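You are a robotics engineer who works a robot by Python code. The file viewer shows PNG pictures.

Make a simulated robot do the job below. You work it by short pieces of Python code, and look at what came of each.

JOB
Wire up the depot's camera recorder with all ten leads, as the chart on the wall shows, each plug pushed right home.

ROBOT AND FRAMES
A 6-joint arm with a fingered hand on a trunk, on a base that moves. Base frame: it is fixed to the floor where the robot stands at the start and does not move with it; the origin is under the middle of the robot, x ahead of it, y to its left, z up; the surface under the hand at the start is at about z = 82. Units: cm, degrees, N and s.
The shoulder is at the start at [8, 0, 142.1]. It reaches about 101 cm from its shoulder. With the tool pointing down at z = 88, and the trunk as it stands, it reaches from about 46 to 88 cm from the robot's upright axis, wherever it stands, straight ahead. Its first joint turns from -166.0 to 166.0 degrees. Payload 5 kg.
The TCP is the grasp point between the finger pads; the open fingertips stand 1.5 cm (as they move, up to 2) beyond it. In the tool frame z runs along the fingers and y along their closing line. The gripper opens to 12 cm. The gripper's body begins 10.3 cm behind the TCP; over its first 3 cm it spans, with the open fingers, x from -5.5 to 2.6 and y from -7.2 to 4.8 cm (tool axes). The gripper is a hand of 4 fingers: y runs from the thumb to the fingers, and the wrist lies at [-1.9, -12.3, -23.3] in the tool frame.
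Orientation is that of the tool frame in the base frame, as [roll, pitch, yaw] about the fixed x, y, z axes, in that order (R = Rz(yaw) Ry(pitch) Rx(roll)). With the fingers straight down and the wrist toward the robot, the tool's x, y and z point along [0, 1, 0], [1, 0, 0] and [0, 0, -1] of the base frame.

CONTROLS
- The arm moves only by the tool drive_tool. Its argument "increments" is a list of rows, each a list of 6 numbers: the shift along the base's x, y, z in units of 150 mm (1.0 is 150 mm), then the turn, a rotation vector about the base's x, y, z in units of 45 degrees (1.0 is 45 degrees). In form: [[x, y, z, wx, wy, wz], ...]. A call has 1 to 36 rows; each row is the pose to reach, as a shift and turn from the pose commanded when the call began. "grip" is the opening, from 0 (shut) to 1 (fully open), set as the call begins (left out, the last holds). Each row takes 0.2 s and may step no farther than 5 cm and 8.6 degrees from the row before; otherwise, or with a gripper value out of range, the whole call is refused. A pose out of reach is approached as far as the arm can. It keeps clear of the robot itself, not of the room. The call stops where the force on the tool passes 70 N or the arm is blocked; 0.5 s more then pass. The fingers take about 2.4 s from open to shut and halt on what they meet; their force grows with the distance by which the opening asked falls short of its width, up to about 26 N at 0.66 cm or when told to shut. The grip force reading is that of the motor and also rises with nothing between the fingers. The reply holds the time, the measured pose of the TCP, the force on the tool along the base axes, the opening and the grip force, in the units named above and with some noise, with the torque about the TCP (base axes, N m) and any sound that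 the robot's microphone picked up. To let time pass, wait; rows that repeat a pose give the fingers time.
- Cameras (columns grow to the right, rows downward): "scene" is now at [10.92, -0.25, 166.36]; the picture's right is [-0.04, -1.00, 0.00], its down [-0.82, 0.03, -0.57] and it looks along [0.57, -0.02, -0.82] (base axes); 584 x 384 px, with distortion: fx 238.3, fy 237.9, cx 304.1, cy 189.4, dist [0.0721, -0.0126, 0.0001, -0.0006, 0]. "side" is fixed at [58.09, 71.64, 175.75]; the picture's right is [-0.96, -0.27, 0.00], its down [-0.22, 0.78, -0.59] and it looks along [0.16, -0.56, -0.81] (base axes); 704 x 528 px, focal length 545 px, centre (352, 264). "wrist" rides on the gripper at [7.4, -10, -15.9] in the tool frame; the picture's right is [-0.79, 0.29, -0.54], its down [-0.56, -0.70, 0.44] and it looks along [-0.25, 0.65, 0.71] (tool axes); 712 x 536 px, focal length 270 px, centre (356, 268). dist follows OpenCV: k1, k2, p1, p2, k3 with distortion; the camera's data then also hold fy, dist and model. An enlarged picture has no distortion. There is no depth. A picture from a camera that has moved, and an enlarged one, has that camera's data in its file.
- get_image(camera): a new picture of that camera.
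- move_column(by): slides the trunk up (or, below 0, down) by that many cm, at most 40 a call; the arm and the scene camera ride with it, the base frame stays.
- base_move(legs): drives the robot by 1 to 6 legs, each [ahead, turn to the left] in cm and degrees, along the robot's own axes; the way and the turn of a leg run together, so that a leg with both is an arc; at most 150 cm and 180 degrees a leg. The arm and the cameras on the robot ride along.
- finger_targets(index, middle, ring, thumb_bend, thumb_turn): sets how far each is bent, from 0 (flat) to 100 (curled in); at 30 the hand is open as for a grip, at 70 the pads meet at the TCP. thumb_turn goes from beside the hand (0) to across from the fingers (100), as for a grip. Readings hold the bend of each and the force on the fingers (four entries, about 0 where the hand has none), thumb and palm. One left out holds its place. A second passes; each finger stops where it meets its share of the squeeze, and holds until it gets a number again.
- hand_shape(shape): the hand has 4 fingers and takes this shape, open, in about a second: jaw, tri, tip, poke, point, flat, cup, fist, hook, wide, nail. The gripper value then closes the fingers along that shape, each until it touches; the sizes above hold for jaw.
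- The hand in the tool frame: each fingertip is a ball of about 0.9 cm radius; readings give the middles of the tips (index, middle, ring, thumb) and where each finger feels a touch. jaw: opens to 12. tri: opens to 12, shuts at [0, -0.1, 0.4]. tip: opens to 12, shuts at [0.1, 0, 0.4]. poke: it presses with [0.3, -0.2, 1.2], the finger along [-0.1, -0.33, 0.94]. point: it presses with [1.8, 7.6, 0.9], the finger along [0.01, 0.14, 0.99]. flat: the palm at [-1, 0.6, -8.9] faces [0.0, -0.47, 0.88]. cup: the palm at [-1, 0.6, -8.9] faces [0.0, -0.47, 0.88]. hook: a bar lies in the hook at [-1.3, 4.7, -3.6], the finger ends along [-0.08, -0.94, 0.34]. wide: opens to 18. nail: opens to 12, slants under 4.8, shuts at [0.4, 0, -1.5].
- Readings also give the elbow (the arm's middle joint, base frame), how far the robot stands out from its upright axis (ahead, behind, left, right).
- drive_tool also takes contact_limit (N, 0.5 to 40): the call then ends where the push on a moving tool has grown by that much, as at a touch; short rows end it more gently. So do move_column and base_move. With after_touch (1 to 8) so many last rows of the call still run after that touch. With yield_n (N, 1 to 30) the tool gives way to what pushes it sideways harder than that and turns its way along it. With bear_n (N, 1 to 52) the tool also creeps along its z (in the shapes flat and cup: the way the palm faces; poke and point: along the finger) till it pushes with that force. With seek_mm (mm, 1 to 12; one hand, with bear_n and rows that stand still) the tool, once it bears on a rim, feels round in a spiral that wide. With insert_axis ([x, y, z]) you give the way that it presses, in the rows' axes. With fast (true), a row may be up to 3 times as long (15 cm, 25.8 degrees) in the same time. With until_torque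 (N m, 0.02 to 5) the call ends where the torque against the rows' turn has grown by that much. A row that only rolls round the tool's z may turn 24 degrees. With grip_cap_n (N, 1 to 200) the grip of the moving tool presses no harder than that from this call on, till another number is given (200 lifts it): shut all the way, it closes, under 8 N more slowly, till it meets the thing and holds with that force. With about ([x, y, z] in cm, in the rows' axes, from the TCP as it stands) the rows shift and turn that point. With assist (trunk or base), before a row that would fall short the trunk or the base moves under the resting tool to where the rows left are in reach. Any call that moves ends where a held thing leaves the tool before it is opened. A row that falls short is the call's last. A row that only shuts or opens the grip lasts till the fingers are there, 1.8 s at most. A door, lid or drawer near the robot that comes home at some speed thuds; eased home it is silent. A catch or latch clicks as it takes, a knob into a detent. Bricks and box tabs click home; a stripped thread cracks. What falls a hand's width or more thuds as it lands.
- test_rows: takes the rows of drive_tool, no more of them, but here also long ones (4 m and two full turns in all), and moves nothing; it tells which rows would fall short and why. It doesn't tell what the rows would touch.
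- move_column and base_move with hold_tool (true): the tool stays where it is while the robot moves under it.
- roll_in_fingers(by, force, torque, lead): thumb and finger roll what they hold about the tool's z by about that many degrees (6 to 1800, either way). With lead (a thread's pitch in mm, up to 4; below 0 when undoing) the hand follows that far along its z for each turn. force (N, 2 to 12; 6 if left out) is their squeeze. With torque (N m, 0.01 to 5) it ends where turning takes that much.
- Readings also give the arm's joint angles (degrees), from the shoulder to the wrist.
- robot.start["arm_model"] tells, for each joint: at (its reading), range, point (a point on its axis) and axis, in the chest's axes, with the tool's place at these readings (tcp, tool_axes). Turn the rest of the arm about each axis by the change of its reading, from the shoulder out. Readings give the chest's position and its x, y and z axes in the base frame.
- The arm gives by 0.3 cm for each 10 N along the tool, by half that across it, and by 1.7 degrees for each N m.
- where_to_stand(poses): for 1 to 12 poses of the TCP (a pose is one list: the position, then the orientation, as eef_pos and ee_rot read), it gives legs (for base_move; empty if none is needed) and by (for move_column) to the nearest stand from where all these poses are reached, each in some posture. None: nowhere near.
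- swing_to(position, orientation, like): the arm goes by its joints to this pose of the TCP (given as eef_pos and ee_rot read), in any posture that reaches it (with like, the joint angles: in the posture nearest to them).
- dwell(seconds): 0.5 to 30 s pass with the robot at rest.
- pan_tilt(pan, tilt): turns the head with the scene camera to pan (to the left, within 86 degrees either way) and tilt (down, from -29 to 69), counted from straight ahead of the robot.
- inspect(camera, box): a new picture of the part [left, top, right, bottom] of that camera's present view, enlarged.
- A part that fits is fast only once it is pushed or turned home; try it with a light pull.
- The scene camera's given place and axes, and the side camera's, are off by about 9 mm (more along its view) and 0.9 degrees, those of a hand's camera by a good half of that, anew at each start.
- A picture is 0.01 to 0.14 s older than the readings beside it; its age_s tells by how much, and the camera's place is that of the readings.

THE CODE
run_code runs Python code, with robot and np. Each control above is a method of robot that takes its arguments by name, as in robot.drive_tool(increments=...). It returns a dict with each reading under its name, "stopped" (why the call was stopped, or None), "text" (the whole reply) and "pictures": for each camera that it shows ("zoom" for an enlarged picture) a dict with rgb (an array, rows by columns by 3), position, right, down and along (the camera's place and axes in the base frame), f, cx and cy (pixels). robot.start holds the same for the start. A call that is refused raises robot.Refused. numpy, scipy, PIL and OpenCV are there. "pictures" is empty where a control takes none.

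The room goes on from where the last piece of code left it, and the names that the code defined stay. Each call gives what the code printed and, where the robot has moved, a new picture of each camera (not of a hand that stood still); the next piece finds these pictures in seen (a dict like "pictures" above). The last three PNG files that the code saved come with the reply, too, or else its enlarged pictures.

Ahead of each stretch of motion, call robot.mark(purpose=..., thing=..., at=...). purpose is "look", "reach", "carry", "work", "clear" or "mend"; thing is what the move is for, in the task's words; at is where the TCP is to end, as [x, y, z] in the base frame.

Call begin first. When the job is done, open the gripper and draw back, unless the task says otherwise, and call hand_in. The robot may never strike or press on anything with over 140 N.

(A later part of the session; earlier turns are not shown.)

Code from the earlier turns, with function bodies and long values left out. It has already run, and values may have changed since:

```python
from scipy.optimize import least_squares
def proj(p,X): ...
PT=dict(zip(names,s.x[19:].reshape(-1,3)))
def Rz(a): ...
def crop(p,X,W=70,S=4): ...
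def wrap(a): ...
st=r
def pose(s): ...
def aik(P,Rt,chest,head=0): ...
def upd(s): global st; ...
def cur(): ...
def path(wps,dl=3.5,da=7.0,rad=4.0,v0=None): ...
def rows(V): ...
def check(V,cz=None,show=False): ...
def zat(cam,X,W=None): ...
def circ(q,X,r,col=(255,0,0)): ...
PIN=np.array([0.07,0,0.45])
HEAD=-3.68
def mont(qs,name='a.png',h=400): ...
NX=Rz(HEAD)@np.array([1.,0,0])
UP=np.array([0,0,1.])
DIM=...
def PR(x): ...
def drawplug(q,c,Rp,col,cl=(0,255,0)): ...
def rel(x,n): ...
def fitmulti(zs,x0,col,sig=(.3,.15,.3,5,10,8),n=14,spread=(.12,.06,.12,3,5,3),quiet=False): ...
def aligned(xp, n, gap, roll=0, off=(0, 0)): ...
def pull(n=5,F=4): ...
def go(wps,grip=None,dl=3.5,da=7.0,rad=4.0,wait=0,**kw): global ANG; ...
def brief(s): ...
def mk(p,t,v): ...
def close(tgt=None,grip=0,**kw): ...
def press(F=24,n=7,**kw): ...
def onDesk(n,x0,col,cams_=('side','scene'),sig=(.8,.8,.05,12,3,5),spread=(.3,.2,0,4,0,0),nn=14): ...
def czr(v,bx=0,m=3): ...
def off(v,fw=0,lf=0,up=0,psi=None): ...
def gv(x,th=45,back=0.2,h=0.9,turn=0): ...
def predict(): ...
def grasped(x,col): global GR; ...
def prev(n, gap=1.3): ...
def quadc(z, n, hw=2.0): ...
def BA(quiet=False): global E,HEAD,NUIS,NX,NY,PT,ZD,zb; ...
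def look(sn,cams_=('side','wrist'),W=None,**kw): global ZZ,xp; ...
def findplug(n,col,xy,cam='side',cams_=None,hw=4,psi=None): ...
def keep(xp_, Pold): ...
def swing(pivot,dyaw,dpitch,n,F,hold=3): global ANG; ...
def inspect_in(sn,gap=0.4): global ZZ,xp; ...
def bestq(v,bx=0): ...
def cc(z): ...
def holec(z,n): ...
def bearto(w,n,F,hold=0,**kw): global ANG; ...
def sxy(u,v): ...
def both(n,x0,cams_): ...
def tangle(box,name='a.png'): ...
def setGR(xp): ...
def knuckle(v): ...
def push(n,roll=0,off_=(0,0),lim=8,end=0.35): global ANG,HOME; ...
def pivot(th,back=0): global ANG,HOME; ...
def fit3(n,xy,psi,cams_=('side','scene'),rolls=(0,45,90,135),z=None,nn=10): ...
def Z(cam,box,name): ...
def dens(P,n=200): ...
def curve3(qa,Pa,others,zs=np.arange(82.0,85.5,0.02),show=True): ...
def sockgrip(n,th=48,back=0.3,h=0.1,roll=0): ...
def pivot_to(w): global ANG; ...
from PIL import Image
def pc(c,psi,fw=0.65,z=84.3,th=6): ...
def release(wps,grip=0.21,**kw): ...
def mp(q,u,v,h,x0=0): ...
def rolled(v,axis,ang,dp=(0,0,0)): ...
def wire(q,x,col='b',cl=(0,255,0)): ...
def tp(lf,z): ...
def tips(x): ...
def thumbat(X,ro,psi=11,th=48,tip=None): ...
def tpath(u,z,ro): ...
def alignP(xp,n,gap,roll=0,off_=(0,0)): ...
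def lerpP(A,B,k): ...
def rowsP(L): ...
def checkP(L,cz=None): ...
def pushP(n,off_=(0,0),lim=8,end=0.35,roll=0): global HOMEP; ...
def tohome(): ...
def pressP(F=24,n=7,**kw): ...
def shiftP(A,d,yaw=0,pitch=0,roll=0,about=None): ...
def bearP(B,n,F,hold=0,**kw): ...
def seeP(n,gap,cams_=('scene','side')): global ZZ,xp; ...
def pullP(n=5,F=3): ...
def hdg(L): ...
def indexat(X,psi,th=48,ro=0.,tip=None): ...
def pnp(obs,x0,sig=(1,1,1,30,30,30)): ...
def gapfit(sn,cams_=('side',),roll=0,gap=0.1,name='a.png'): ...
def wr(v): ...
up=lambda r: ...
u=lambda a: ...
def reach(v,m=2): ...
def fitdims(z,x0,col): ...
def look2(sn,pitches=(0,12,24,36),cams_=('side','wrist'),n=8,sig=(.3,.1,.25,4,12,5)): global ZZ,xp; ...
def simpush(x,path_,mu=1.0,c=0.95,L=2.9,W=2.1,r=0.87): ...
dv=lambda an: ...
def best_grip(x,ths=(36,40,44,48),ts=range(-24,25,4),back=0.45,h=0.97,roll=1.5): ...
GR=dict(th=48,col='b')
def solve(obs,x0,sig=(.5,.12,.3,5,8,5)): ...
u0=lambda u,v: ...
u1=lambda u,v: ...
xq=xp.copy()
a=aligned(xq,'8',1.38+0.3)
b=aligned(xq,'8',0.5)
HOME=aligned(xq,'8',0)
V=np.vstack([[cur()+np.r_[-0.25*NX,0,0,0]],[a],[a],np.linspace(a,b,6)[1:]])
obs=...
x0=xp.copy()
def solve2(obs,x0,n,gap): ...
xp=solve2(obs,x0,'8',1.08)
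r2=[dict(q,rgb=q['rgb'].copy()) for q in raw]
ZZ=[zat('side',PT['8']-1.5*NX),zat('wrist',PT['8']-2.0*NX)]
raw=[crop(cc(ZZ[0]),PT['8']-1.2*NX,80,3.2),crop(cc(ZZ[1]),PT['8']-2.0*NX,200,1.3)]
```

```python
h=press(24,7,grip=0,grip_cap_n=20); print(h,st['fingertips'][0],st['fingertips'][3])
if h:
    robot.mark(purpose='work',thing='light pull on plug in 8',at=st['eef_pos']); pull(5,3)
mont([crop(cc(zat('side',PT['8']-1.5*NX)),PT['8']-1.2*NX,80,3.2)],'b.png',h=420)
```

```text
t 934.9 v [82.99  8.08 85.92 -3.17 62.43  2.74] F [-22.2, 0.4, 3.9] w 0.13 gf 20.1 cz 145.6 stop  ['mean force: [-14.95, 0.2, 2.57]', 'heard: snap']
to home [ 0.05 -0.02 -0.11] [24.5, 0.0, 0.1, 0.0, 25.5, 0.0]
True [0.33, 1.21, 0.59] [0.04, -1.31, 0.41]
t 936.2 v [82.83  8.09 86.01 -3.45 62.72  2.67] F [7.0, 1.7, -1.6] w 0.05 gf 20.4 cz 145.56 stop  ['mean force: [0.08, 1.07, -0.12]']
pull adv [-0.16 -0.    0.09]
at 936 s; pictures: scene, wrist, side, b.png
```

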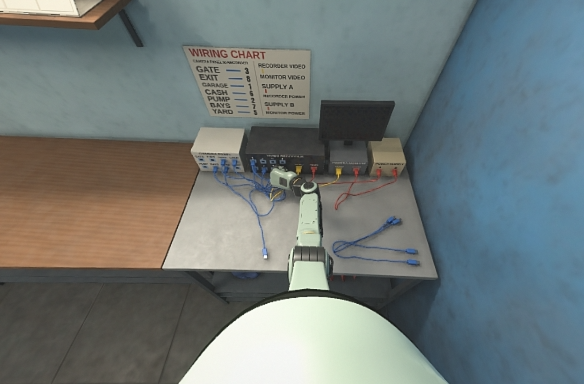

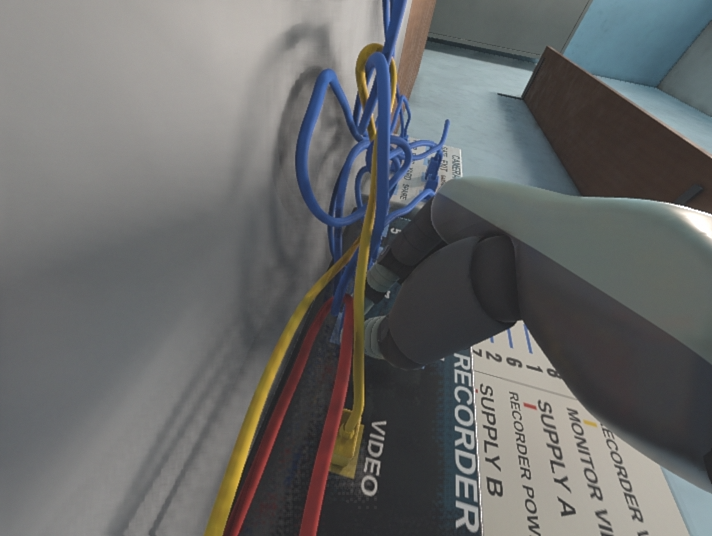

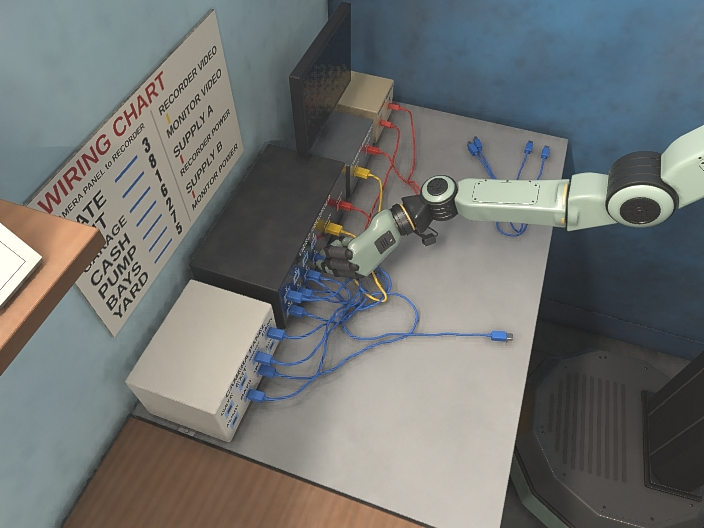

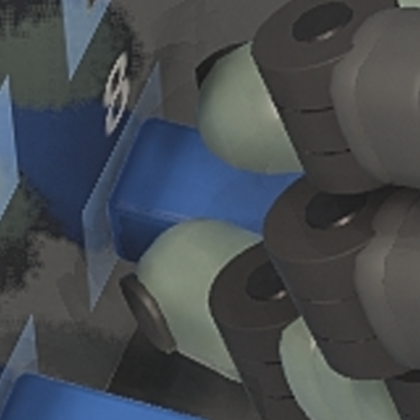

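```python
xw,ow=findplug('B3w','b',(46,15),cams_=('side',),hw=4); xw[2]=82.78
g=gv(xw,28,0.45,1.12,2); g[3]=wrap(g[3]+90)-90; pre=off(g,-0.3,0,2.6); print(g,czr(g),czr(pre))
v=cur(); w1=v+np.r_[-1.0*NX+2.6*UP,0,-4,0]; mk('clear','plug in recorder 8',w1); go([w1],grip=0.21,wait=3,dl=2,grip_cap_n=200)
mk('reach','blue lead plug for EXIT',g); upd(robot.move_column(by=155.2-st['chest position'][2])); brief(st)
go([np.r_[68,7,97,-55,44,0],np.r_[54,11,92,-125,32,0],pre],grip=0.2,rad=5); upd(robot.dwell(seconds=0.5))
x,out=onDesk('B3w',xw,'b',('side','wrist'),sig=(.5,.5,.15,4,3,3),spread=(.2,.2,.05,3,2,2)); tips(x); mont(out,'a.png',h=400)
xg,o=gapfit('8'); mont(o,'b.png',h=300); p1=Z('side',[290,230,440,390],'t1.png')
```

```text
plug [  45.24   14.39   82.8  -172.44    3.57   -6.75] sd [0.01 0.04 0.06 0.78 1.32 1.11] [182] scores [172, 172, 172, 172, 172]
[  45.683   14.452   83.25  -170.44    28.       0.   ] (153, 156) (156, 156)
rows 6 margin 9.7 elbow z 110 max dq 9.0 end [   4.   25.   58.   65.  -44. -144.]
t 939.8 v [81.45  8.35 88.48 -3.42 58.59  2.56] F [0.0, -0.2, 0.0] w 2.59 gf 0.0 cz 145.69 stop  []
t 941.5 v [81.52  8.33 97.96 -3.42 58.59  2.56] F [0.0, 0.8, -0.4] w 2.59 gf 0.1 cz 155.09 stop  []
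rows 27 margin 2.9 elbow z 115 max dq 18.0 end [ -32.   26.   49.  -27. -112.  101.]
t 947.3 v [  46.03   14.53   86.1  -170.75   28.      0.09] F [0.2, 0.3, -0.5] w 2.45 gf 0.2 cz 155.09 stop  []
plug [  45.31   14.38   82.75 -169.83    0.4     1.83] sd [0.02 0.02 0.03 0.67 0.99 1.21] [79, 98] scores [155, 154, 154, 154, 154]
index [-0.76  2.14  3.25] thumb [-0.84 -2.14  3.49] [0.0, 0.0, 0.1, 0.1, 0.0, 0.0]
plug [82.94  8.04 85.62 -1.03  0.48  4.82] sd [0.03 0.07 0.1  1.26 1.78 5.41] [125] scores [122, 122, 122, 122, 122]
8 tip rel [1.35 0.1  0.07] body front rel [-0.03  0.04  0.06] ang [2.6 0.5 4.8]
at 948 s; pictures: scene, wrist, side, a.png, b.png, t1.png
```

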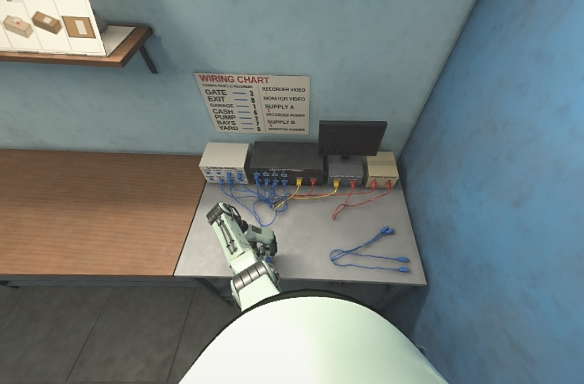

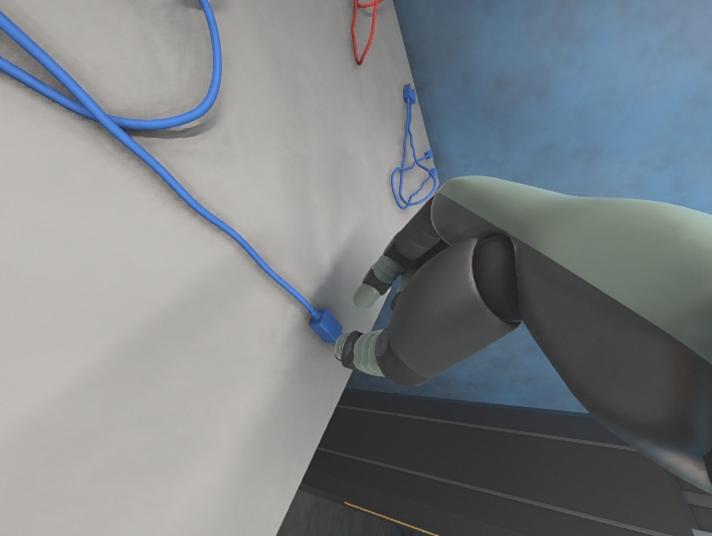

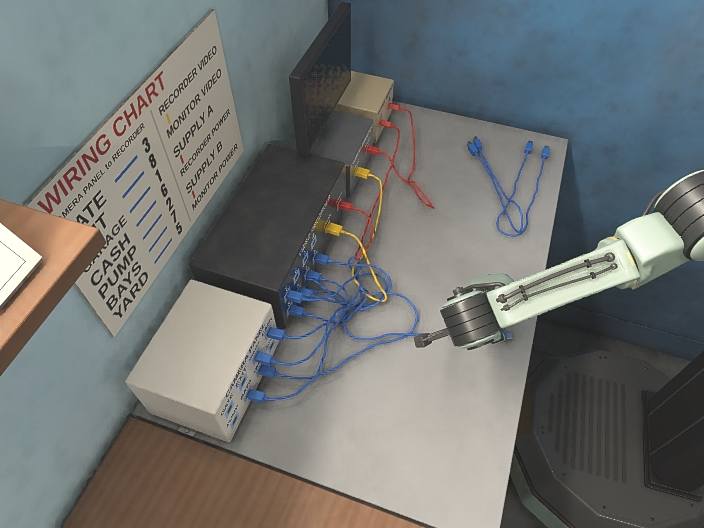

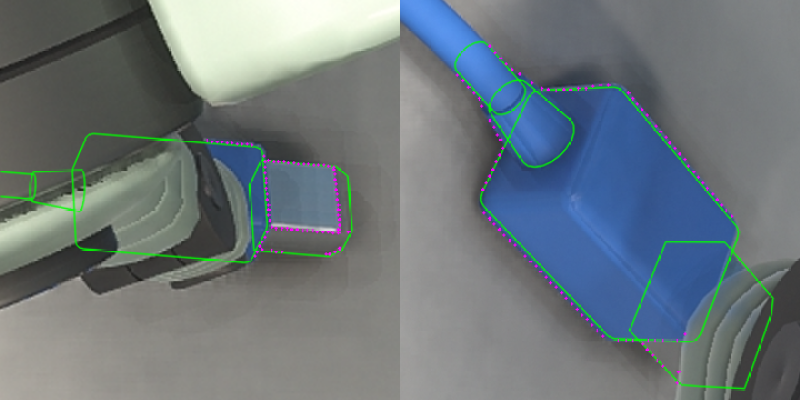

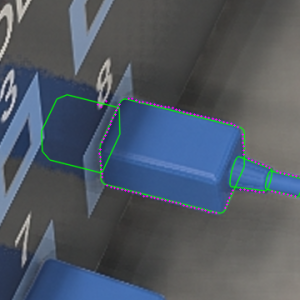

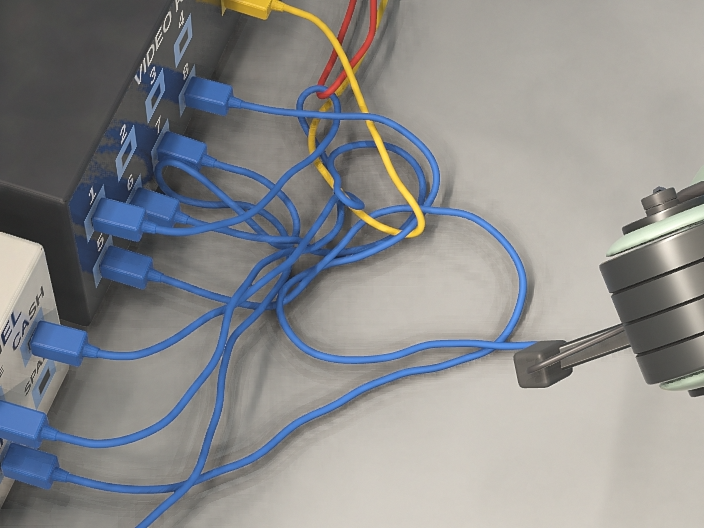

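```python
import inspect as _i
print(cur(), x)
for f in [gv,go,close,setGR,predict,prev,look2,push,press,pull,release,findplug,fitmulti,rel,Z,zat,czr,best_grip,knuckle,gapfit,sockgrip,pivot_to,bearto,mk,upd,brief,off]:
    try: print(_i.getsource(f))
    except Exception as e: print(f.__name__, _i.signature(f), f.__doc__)
```

```text
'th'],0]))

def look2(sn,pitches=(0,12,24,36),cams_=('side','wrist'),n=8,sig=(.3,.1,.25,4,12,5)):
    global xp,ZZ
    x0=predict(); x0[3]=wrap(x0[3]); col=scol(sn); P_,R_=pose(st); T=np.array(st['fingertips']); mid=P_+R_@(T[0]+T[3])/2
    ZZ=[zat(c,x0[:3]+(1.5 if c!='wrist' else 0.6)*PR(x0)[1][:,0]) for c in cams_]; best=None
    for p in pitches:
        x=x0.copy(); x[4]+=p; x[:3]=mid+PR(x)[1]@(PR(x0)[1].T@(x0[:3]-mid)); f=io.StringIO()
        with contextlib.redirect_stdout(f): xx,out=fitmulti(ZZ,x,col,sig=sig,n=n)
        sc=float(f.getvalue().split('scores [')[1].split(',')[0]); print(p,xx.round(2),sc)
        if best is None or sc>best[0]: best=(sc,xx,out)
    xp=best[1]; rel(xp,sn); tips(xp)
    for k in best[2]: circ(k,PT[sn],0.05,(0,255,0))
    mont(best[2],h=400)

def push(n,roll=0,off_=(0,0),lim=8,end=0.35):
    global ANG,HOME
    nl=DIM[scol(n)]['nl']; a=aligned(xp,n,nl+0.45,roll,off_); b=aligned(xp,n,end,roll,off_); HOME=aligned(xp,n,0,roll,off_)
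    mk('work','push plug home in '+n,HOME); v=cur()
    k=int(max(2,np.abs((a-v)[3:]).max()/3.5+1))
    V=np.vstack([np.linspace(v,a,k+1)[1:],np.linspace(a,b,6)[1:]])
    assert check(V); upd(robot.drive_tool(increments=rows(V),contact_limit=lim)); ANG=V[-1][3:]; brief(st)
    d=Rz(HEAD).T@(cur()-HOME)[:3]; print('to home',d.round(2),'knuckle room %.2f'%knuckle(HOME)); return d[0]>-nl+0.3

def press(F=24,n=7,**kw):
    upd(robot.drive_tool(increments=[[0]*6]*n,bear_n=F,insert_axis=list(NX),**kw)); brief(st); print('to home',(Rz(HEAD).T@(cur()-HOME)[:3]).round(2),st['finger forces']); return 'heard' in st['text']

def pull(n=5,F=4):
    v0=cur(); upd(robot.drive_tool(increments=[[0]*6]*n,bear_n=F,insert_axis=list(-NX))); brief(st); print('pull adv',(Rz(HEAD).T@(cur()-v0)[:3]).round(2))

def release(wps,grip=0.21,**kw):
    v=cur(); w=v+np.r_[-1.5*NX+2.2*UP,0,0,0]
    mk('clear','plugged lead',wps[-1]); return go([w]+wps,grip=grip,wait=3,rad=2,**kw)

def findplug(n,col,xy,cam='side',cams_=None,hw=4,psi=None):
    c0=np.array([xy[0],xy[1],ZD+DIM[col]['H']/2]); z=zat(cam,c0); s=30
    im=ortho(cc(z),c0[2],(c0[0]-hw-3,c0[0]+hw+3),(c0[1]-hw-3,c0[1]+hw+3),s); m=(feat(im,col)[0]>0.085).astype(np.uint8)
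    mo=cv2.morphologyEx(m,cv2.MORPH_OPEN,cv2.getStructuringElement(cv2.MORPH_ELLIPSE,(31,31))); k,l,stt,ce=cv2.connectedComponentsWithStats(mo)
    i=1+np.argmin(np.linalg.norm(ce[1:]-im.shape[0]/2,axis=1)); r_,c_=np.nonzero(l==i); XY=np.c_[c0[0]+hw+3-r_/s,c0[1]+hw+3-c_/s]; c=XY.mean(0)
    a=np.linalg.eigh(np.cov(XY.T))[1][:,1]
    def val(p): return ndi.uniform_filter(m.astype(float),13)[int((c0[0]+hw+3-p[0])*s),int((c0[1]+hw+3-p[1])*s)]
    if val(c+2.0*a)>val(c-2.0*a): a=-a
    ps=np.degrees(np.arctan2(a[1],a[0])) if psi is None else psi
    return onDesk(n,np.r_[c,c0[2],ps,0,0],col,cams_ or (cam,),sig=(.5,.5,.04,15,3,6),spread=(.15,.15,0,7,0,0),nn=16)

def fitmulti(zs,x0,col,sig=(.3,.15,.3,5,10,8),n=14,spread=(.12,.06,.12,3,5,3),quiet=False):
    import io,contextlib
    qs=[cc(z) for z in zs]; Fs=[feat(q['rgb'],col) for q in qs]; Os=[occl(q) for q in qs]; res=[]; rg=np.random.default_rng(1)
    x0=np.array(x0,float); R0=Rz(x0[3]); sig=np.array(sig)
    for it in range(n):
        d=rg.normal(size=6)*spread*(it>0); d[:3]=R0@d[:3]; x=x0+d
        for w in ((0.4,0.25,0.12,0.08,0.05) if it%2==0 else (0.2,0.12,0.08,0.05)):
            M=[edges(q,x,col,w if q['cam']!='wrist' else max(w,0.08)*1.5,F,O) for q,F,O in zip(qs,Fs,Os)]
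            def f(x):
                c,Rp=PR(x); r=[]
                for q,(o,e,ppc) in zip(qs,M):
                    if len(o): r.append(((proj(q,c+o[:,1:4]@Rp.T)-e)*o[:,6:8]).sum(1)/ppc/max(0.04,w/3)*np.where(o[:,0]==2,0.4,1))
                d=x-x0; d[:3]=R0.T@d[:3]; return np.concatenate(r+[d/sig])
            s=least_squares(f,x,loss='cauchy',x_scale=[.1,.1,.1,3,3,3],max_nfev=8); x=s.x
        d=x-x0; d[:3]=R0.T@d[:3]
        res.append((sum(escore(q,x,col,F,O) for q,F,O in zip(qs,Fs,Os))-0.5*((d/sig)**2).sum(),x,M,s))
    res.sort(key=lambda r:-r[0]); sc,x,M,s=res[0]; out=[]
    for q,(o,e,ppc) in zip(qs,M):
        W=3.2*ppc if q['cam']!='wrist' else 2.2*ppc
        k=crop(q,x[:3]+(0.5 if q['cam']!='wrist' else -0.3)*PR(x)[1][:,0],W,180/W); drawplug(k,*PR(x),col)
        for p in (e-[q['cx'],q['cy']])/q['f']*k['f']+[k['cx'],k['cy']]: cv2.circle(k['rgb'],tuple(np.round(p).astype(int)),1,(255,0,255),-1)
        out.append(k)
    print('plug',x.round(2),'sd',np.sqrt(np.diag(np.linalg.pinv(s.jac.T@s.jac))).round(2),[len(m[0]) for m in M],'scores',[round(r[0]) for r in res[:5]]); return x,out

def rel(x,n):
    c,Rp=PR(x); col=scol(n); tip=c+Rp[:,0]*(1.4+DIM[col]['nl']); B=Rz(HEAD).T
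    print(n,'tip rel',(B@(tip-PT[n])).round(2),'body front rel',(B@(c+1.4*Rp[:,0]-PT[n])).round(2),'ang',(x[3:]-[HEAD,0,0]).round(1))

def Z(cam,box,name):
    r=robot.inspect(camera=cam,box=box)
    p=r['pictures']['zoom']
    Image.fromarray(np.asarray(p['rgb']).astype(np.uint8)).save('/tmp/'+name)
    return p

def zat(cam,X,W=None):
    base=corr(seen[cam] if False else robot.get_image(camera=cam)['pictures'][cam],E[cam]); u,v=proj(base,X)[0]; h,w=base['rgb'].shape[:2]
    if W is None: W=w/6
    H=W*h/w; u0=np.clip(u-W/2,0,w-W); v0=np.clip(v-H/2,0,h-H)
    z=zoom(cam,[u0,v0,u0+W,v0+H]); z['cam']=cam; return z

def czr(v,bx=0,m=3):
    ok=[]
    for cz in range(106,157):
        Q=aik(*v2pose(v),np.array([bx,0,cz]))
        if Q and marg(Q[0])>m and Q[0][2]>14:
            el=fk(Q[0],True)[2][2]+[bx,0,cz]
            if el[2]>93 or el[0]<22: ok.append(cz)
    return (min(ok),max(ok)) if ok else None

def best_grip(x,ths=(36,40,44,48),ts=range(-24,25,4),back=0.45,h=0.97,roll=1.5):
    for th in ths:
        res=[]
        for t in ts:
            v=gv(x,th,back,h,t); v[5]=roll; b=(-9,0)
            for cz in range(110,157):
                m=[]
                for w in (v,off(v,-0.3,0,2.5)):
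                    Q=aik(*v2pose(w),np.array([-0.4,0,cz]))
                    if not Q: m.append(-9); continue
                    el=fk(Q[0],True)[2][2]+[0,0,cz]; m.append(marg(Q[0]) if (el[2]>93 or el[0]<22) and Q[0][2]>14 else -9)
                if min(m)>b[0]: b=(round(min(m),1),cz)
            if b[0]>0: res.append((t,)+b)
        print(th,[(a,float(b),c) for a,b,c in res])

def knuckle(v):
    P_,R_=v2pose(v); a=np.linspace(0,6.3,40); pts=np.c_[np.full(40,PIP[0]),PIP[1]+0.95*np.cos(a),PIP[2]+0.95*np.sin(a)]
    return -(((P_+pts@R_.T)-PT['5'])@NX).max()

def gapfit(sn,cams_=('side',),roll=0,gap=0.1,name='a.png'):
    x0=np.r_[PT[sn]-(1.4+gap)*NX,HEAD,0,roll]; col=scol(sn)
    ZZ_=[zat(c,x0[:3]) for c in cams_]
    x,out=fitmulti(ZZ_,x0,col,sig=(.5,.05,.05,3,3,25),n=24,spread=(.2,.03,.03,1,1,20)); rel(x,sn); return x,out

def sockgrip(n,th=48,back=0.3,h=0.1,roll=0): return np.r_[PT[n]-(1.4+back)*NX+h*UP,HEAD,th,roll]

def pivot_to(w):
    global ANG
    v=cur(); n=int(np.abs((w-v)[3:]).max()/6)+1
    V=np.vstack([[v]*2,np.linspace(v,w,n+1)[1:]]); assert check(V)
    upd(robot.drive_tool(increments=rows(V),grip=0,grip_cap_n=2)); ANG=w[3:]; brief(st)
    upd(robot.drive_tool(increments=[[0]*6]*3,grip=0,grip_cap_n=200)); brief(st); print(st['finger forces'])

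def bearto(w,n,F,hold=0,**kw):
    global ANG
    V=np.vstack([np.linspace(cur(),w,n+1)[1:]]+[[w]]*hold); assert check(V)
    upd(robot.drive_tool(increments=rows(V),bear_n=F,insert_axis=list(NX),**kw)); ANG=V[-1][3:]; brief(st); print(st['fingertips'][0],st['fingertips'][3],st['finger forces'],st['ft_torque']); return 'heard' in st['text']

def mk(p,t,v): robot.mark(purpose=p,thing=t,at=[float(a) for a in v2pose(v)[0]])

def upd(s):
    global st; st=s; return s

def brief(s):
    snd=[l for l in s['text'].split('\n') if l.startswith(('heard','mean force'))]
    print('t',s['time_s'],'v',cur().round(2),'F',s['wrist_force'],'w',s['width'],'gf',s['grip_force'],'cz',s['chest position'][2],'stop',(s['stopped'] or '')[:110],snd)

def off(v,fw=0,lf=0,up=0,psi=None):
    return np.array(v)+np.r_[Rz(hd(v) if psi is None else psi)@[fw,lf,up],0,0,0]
at 948 s; pictures: none, as the robot has not moved
```

```python
print(cur(), x)
for c in ['scene','side','wrist']:
    Image.fromarray(np.asarray(robot.get_image(camera=c)['pictures'][c]['rgb']).astype(np.uint8)).save('/tmp/%s.png'%c)
```

```text
[  46.063   14.535   86.11  -170.653   28.       0.088] [  45.306   14.377   82.75  -169.828    0.402    1.831]
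at 948 s; pictures: scene.png, side.png, wrist.png
```

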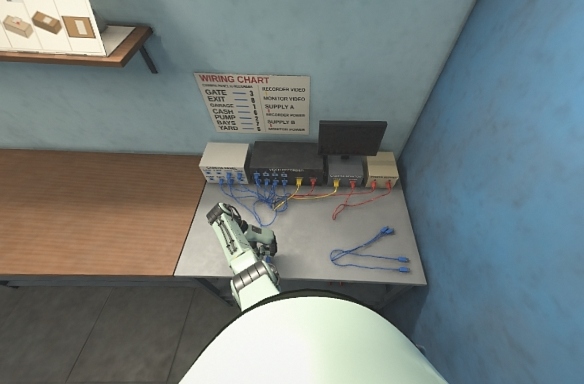

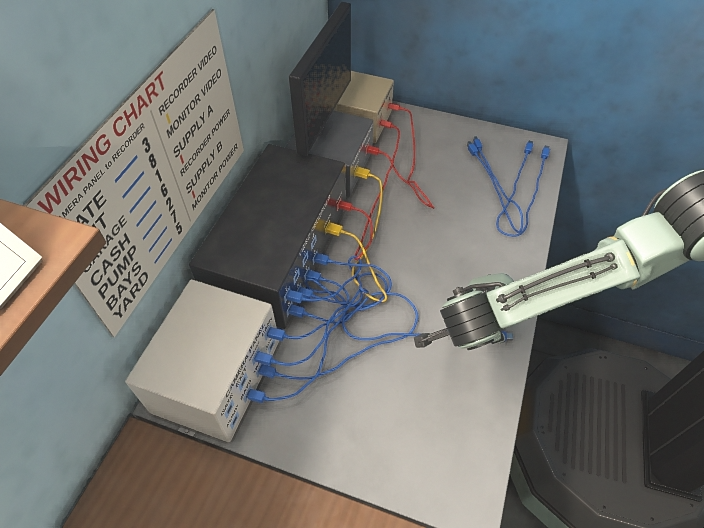

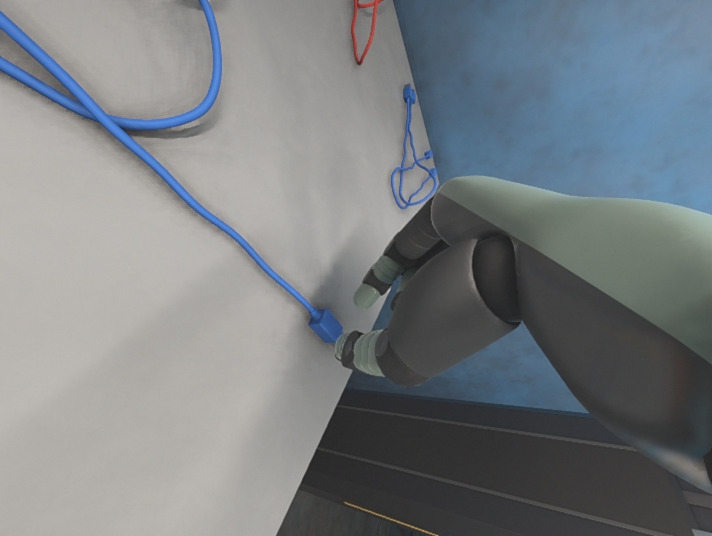

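```python
print(PIN, GR, DIM, PT['EXIT'])
print(st['fingertips'], st['chest position'], st['joint angles'])
xw=x.copy()
g=gv(xw,28,0.45,1.1,2); print(g, czr(g), wr(g))
for ps,th in [(-168,28),(-168,36),(-160,36),(-150,42),(-135,48),(-120,48),(-90,48),(-45,48),(-3.65,48)]:
    v=np.r_[g[:2],83.1,ps,th,2]; print(ps,th,czr(v),wr(v))
```

```text
[0.07 0.   0.45] {'th': np.float64(48.319118274590174), 'a': array([-0.69 , -0.084,  0.719]), 'back': np.float64(0.4340086847484486), 'h': np.float64(0.42373895919066085), 'col': 'b'} {'b': {'L': 2.8, 'W': 1.5, 'H': 1.3, 'nl': 1.38, 'nw': 1.17, 'nh': 0.85}, 'y': {'L': 2.9, 'W': 2.1, 'H': 1.05, 'nl': 0.95, 'nw': 1.4, 'nh': 0.45}, 'r': {'L': 2.8, 'W': 1.2, 'H': 1.2, 'nl': 0.95, 'nw': 0.55, 'nh': 0.55}} [86.372 39.534 90.59 ]
[[0.14, 2.16, 0.54], [-1.1, -0.41, -5.57], [-3.28, -0.94, -6.56], [0.04, -2.12, 0.31]] [0.03, 0.11, 155.09] [-32.0, 26.2, 0.0, 49.0, -26.5, -112.3, 101.2]
[  45.749   14.456   83.23  -167.828   28.       0.   ] (153, 156) (array([ 52.4,  28.5, 105.1]), array([57.5, 27.2, 94.2]), array([43.3, 11.4, 85.4]))
-168 28 (153, 156) (array([ 52.2,  29.2, 104.6]), array([57.4, 27.5, 93.7]), array([43.3, 11.5, 85.3]))
-168 36 (152, 153) (array([ 55.1,  29.7, 103. ]), array([58.8, 27.8, 91.7]), array([43.6, 11.5, 85.7]))
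-160 36 (152, 154) (array([ 52.9,  30.9, 103. ]), array([56.8, 29.5, 91.7]), array([44. , 11.3, 85.7]))
-150 42 (150, 153) (array([ 51.8,  32.9, 101.6]), array([54.8, 31.5, 90. ]), array([44.8, 11.2, 86. ]))
-135 48 (149, 152) (array([ 48.2,  35.1, 100. ]), array([50.6, 33.7, 88.2]), array([45.9, 11.3, 86.2]))
-120 48 (145, 156) (array([ 42.7,  35. , 100. ]), array([45.5, 34.3, 88.2]), array([46.8, 11.4, 86.2]))
-90 48 (122, 156) (array([ 32.9,  30.8, 100. ]), array([35.6, 31.5, 88.2]), array([48.1, 12.3, 86.2]))
-45 48 (120, 156) (array([ 25.1,  16.9, 100. ]), array([26.5, 19.3, 88.2]), array([48.9, 14.6, 86.2]))
-3.65 48 (124, 156) (array([ 28.6,   2.6, 100. ]), array([28.1,  5.4, 88.2]), array([48. , 16.7, 86.2]))
at 948 s; pictures: none, as the robot has not moved
```

```python
g=gv(xw,28,0.45,1.08,1.5); g[5]=2
mk('reach','EXIT lead plug',g)
go([g],contact_limit=2.5)
tips(xw)
if not st['stopped']:
    close(grip_cap_n=3); tips(xw)
```

```text
rows 2 margin 6.2 elbow z 121 max dq 5.0 end [ -33.   29.   38.  -27. -106.  104.]
t 949.9 v [  45.82   14.36   83.09 -168.31   28.22    2.03] F [0.4, -1.0, 0.1] w 2.45 gf 0.0 cz 155.09 stop stopped in row 2: the force on the tool changed by as much as was asked; the commanded pose now lies on the ro []
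index [-0.58  2.26  0.3 ] thumb [-0.48 -2.02  0.4 ] [0.0, 0.1, 0.0, 0.0, 0.5, 0.0]
at 950 s; pictures: scene, wrist, side
```

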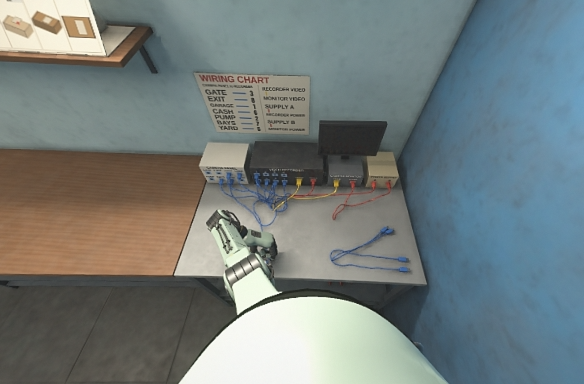

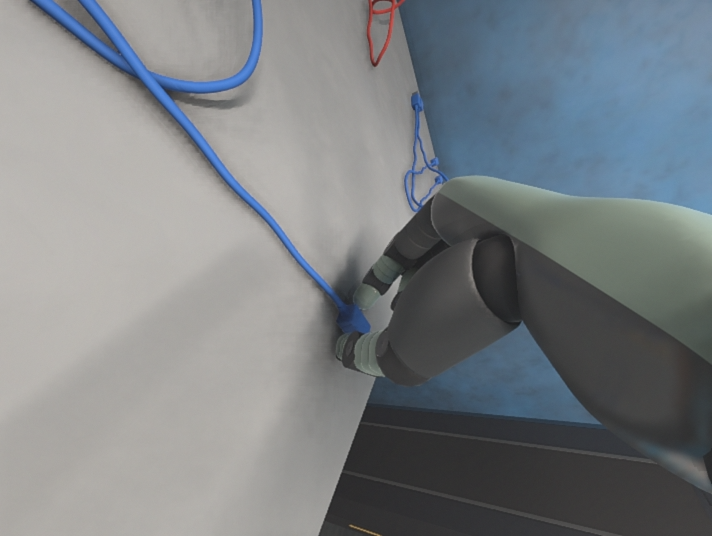

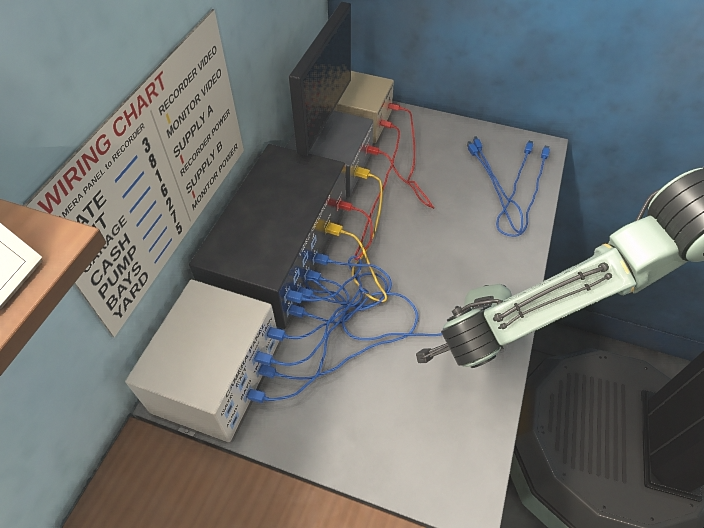

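```python
g2=cur(); g2[2]=83.17
close(g2,grip_cap_n=3); tips(xw)
z=zat('wrist',xw[:3]); xx,out=fitmulti([z],xw,'b',sig=(.3,.3,.05,8,3,5),n=10); tips(xx); mont(out,h=450)
```

```text
t 951.2 v [  45.71   14.44   83.29 -168.37   28.22    2.11] F [-0.1, -0.1, 2.2] w 0.93 gf 3.4 cz 155.1 stop  []
[3.7, 0.1, 0.1, 0.1, 3.8, 0.0] [0.13, 1.36, 0.46] [0.02, -1.75, 0.33]
index [-0.49  1.36  0.55] thumb [-0.37 -1.75  0.61] [3.7, 0.1, 0.1, 0.1, 3.8, 0.0]
plug [  45.63   14.82   83.02 -166.33    0.79   -0.2 ] sd [0.12 0.16 0.13 2.38 2.3  2.35] [51] scores [34, 34, 33, 33, 33]
index [0.01 1.74 0.28] thumb [-0.06 -1.37  0.33] [3.7, 0.1, 0.1, 0.1, 3.8, 0.0]
at 951 s; pictures: scene, wrist, side, a.png
```

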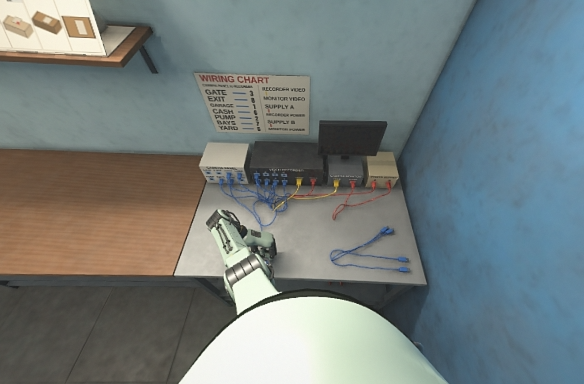

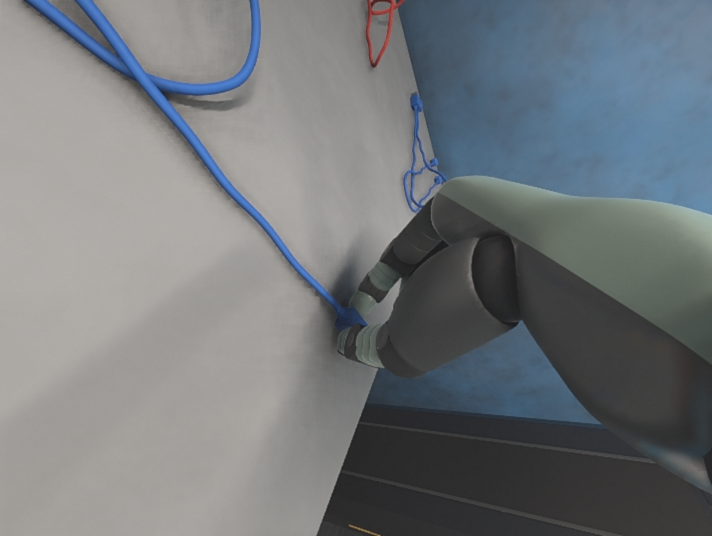

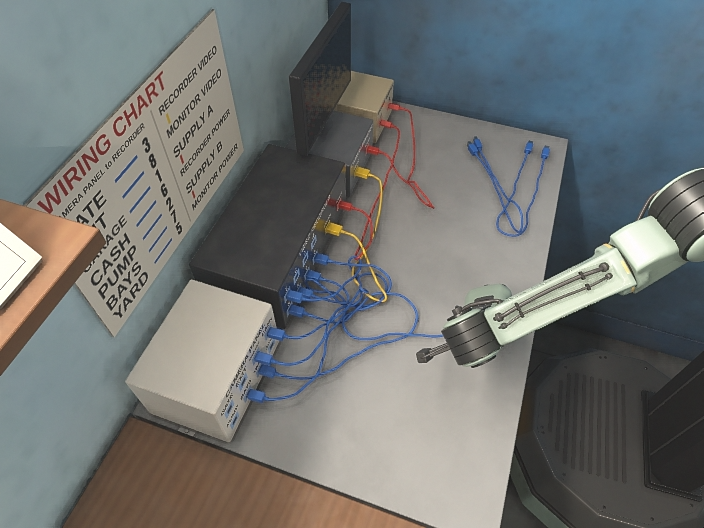

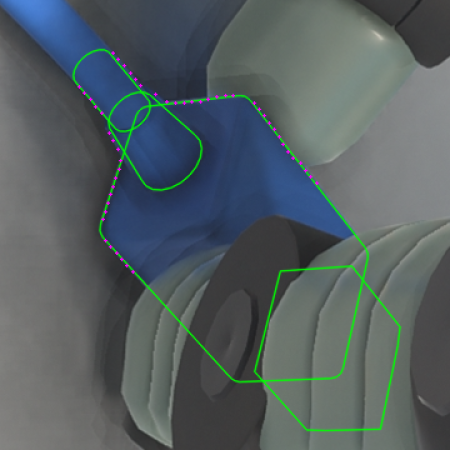

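```python
c=cur()
w1=np.r_[c[0]+0.8,c[1]+0.4,83.18,-152,34,2]
w2=np.r_[c[0]+2.5,c[1]+1.2,83.08,-125,48,2.5]
V=path([w1,w2],3,6); print(check(V,show=True)); print(czr(w2))
```

```text
unreachable [  47.236   15.188   83.137 -140.412   40.017    2.216]
False
(145, 152)
at 951 s; pictures: none, as the robot has not moved
```

```python
for w1,w2 in [(np.r_[c[0]+0.8,c[1]+0.4,83.18,-152,34,2],np.r_[c[0]+2.5,c[1]+1.2,83.08,-125,48,2.5]),
              (np.r_[c[0]+0.3,c[1]+0.2,83.18,-145,32,2],np.r_[c[0]+0.8,c[1]+0.6,83.08,-115,48,2.5]),
              (np.r_[c[0]+0.3,c[1]+0.2,83.18,-135,32,2],np.r_[c[0]+0.8,c[1]+0.6,83.08,-105,48,2.5])]:
    V=path([w1,w2],3,6)
    for cz in (151,152,153,155.1):
        print(cz,end=' '); check(V,cz)
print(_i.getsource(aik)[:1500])
```

```text
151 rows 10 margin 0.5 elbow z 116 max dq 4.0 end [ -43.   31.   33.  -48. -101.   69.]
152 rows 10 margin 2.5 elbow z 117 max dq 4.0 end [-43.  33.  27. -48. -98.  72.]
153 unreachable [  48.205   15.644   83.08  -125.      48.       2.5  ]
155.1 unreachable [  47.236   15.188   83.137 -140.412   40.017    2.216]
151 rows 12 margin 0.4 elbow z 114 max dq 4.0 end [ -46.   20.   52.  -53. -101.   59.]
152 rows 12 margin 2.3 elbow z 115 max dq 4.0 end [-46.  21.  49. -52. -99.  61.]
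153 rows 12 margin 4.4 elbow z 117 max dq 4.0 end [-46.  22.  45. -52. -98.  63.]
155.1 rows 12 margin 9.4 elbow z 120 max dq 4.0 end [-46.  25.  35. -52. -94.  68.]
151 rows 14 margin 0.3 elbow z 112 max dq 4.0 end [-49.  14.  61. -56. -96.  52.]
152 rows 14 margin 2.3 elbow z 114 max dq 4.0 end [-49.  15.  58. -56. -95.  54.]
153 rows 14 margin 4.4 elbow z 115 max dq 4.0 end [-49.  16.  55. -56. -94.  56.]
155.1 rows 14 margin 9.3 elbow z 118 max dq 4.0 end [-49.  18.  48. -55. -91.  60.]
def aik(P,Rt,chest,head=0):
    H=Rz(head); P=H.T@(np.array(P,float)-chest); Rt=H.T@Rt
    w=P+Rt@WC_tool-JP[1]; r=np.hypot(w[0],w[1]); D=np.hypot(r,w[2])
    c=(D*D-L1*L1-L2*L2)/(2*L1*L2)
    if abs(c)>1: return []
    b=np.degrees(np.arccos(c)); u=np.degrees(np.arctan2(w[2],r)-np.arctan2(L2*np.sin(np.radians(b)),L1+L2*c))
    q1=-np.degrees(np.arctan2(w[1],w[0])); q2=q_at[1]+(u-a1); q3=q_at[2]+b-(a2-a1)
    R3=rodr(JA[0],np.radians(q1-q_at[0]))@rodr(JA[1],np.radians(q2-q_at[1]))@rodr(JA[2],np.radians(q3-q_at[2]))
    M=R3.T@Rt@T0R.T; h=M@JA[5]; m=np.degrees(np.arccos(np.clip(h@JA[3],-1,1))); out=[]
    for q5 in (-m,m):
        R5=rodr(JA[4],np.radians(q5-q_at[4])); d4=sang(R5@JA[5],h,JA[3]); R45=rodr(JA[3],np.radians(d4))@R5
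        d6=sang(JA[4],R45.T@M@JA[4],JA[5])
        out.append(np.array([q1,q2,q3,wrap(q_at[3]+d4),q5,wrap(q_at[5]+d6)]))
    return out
at 951 s; pictures: none, as the robot has not moved
```

```python
w1,w2=np.r_[c[0]+0.6,c[1]+0.3,83.18,-140,32,2],np.r_[c[0]+1.6,c[1]+0.8,83.08,-112,48,2.5]
mk('carry','EXIT lead plug',w2)
go([w1,w2],dl=3,da=6,contact_limit=6)
print(st['finger forces'],st['fingertips'][0],st['fingertips'][3])
x0=np.r_[cur()[:2]+0.4*Rz(-112)[:2,0],82.8,-112,0,0]
xx,out=fitmulti([zat('wrist',x0[:3]),zat('side',x0[:3])],x0,'b',sig=(.4,.3,.1,8,10,6),n=12); tips(xx); mont(out,h=450)
```

```text
rows 13 margin 9.4 elbow z 119 max dq 4.0 end [-47.  25.  36. -53. -92.  66.]
t 954.3 v [  47.26   15.25   83.1  -111.88   47.95    2.28] F [-0.2, -1.3, 1.3] w 0.89 gf 2.7 cz 155.15 stop  []
[3.3, 0.0, 0.0, 0.0, 2.9, 0.0] [0.15, 1.28, 0.51] [-0.04, -1.58, 0.43]
plug [  46.97   14.97   82.74 -122.92    2.01    6.3 ] sd [0.02 0.04 0.03 0.65 0.72 1.82] [52, 21] scores [71, 62, 58, 58, 57]
index [-0.64  1.35  0.31] thumb [-0.02 -1.45  0.39] [3.3, 0.0, 0.0, 0.0, 2.9, 0.0]
at 954 s; pictures: scene, wrist, side, a.png
```

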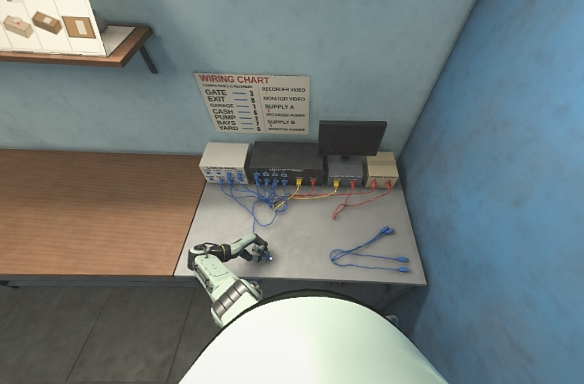

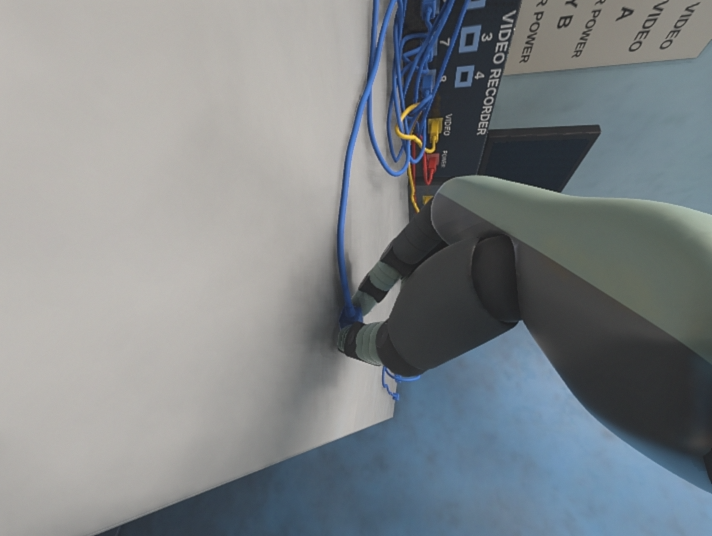

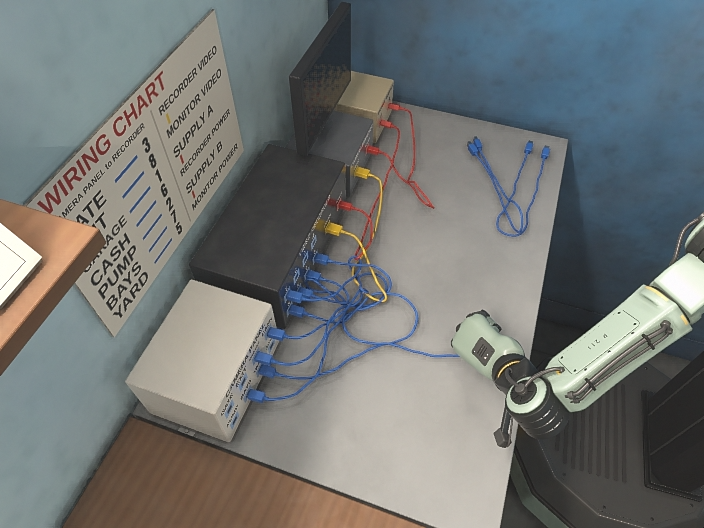

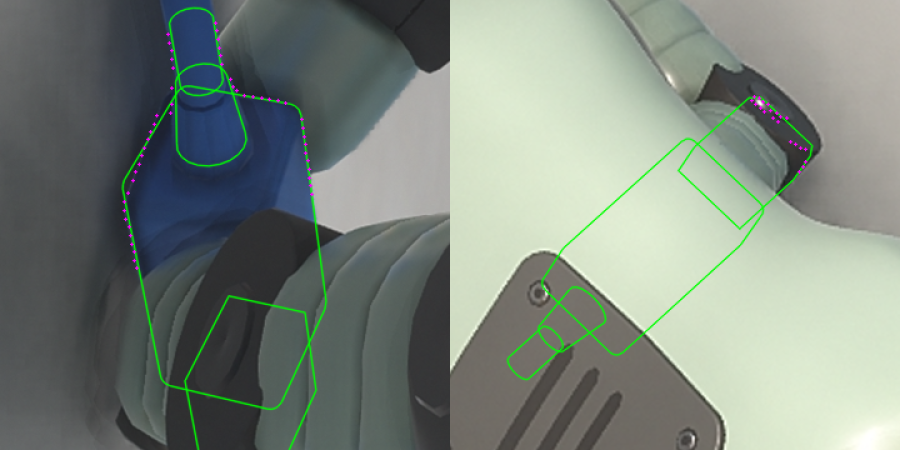

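```python
zs=[zat('wrist',x0[:3]),zat('scene',x0[:3])]
for r0 in (0,90):
    x1=xx.copy(); x1[5]=r0; x1[2]=82.78 if r0==0 else 82.88
    xx_,out_=fitmulti(zs[:1],x1,'b',sig=(.3,.3,.06,8,8,8),n=12); tips(xx_)
    if r0==0: xa,oa=xx_,out_
    else: xb,ob=xx_,out_
k=crop(cc(zs[1]),x0[:3],30,8); drawplug(k,*PR(xa),'b')
mont(oa+ob+[k],h=450)
```

```text
plug [  47.     15.27   82.79 -113.93   -1.66    4.37] sd [0.09 0.17 0.05 5.63 2.39 1.82] [46] scores [40, 40, 40, 40, 40]
index [-0.14  1.53  0.26] thumb [ 0.03 -1.33  0.34] [3.3, 0.0, 0.0, 0.0, 2.9, 0.0]
plug [  46.71   15.15   82.87 -126.93    3.72   85.71] sd [0.08 0.17 0.06 4.96 2.18 1.83] [42] scores [36, 35, 34, 32, 32]
index [-0.75  1.61  0.18] thumb [ 0.06 -1.13  0.26] [3.3, 0.0, 0.0, 0.0, 2.9, 0.0]
at 954 s; pictures: a.png
```

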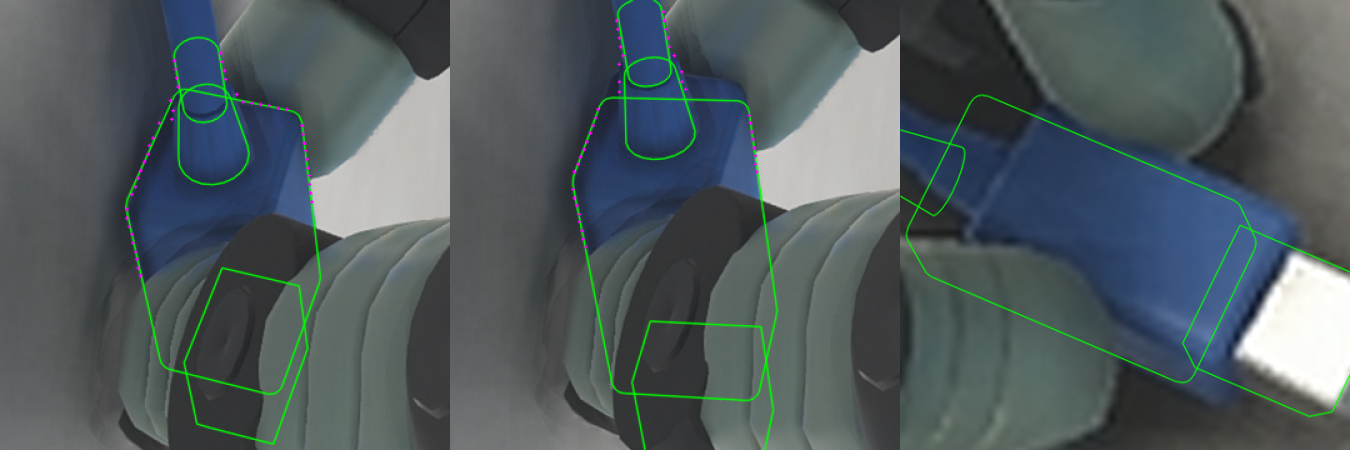

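```python
mk('reach','EXIT lead plug',cur())
close(grip_cap_n=16)
zs=[zat('wrist',x0[:3]),zat('scene',x0[:3])]
xx,out=fitmulti(zs[:1],xa,'b',sig=(.3,.3,.08,6,8,8),n=12); tips(xx)
k=crop(cc(zs[1]),x0[:3],40,6); drawplug(k,*PR(xx),'b')
P_,R_=pose(st); T=np.array(st['fingertips'])
for i in (0,3): circ(k,P_+R_@T[i],0.9,(255,0,0))
mont(out+[k],h=500)
```

```text
t 955.0 v [  47.22   15.24   83.28 -112.01   47.85    2.35] F [0.9, -0.9, 2.2] w 0.83 gf 16.0 cz 155.16 stop  ['mean force: [-0.32, -0.9, 2.19]']
[16.2, 0.0, 0.1, 0.0, 14.4, 0.0] [0.43, 1.28, 0.47] [0.08, -1.4, 0.32]
plug [  47.16   15.27   82.93 -111.91   -0.93   -1.26] sd [0.11 0.26 0.09 4.72 2.2  2.19] [42] scores [38, 38, 37, 37, 37]
index [-0.22  1.36  0.12] thumb [-0.1  -1.34  0.37] [16.2, 0.0, 0.1, 0.0, 14.4, 0.0]
at 955 s; pictures: scene, wrist, side, a.png
```

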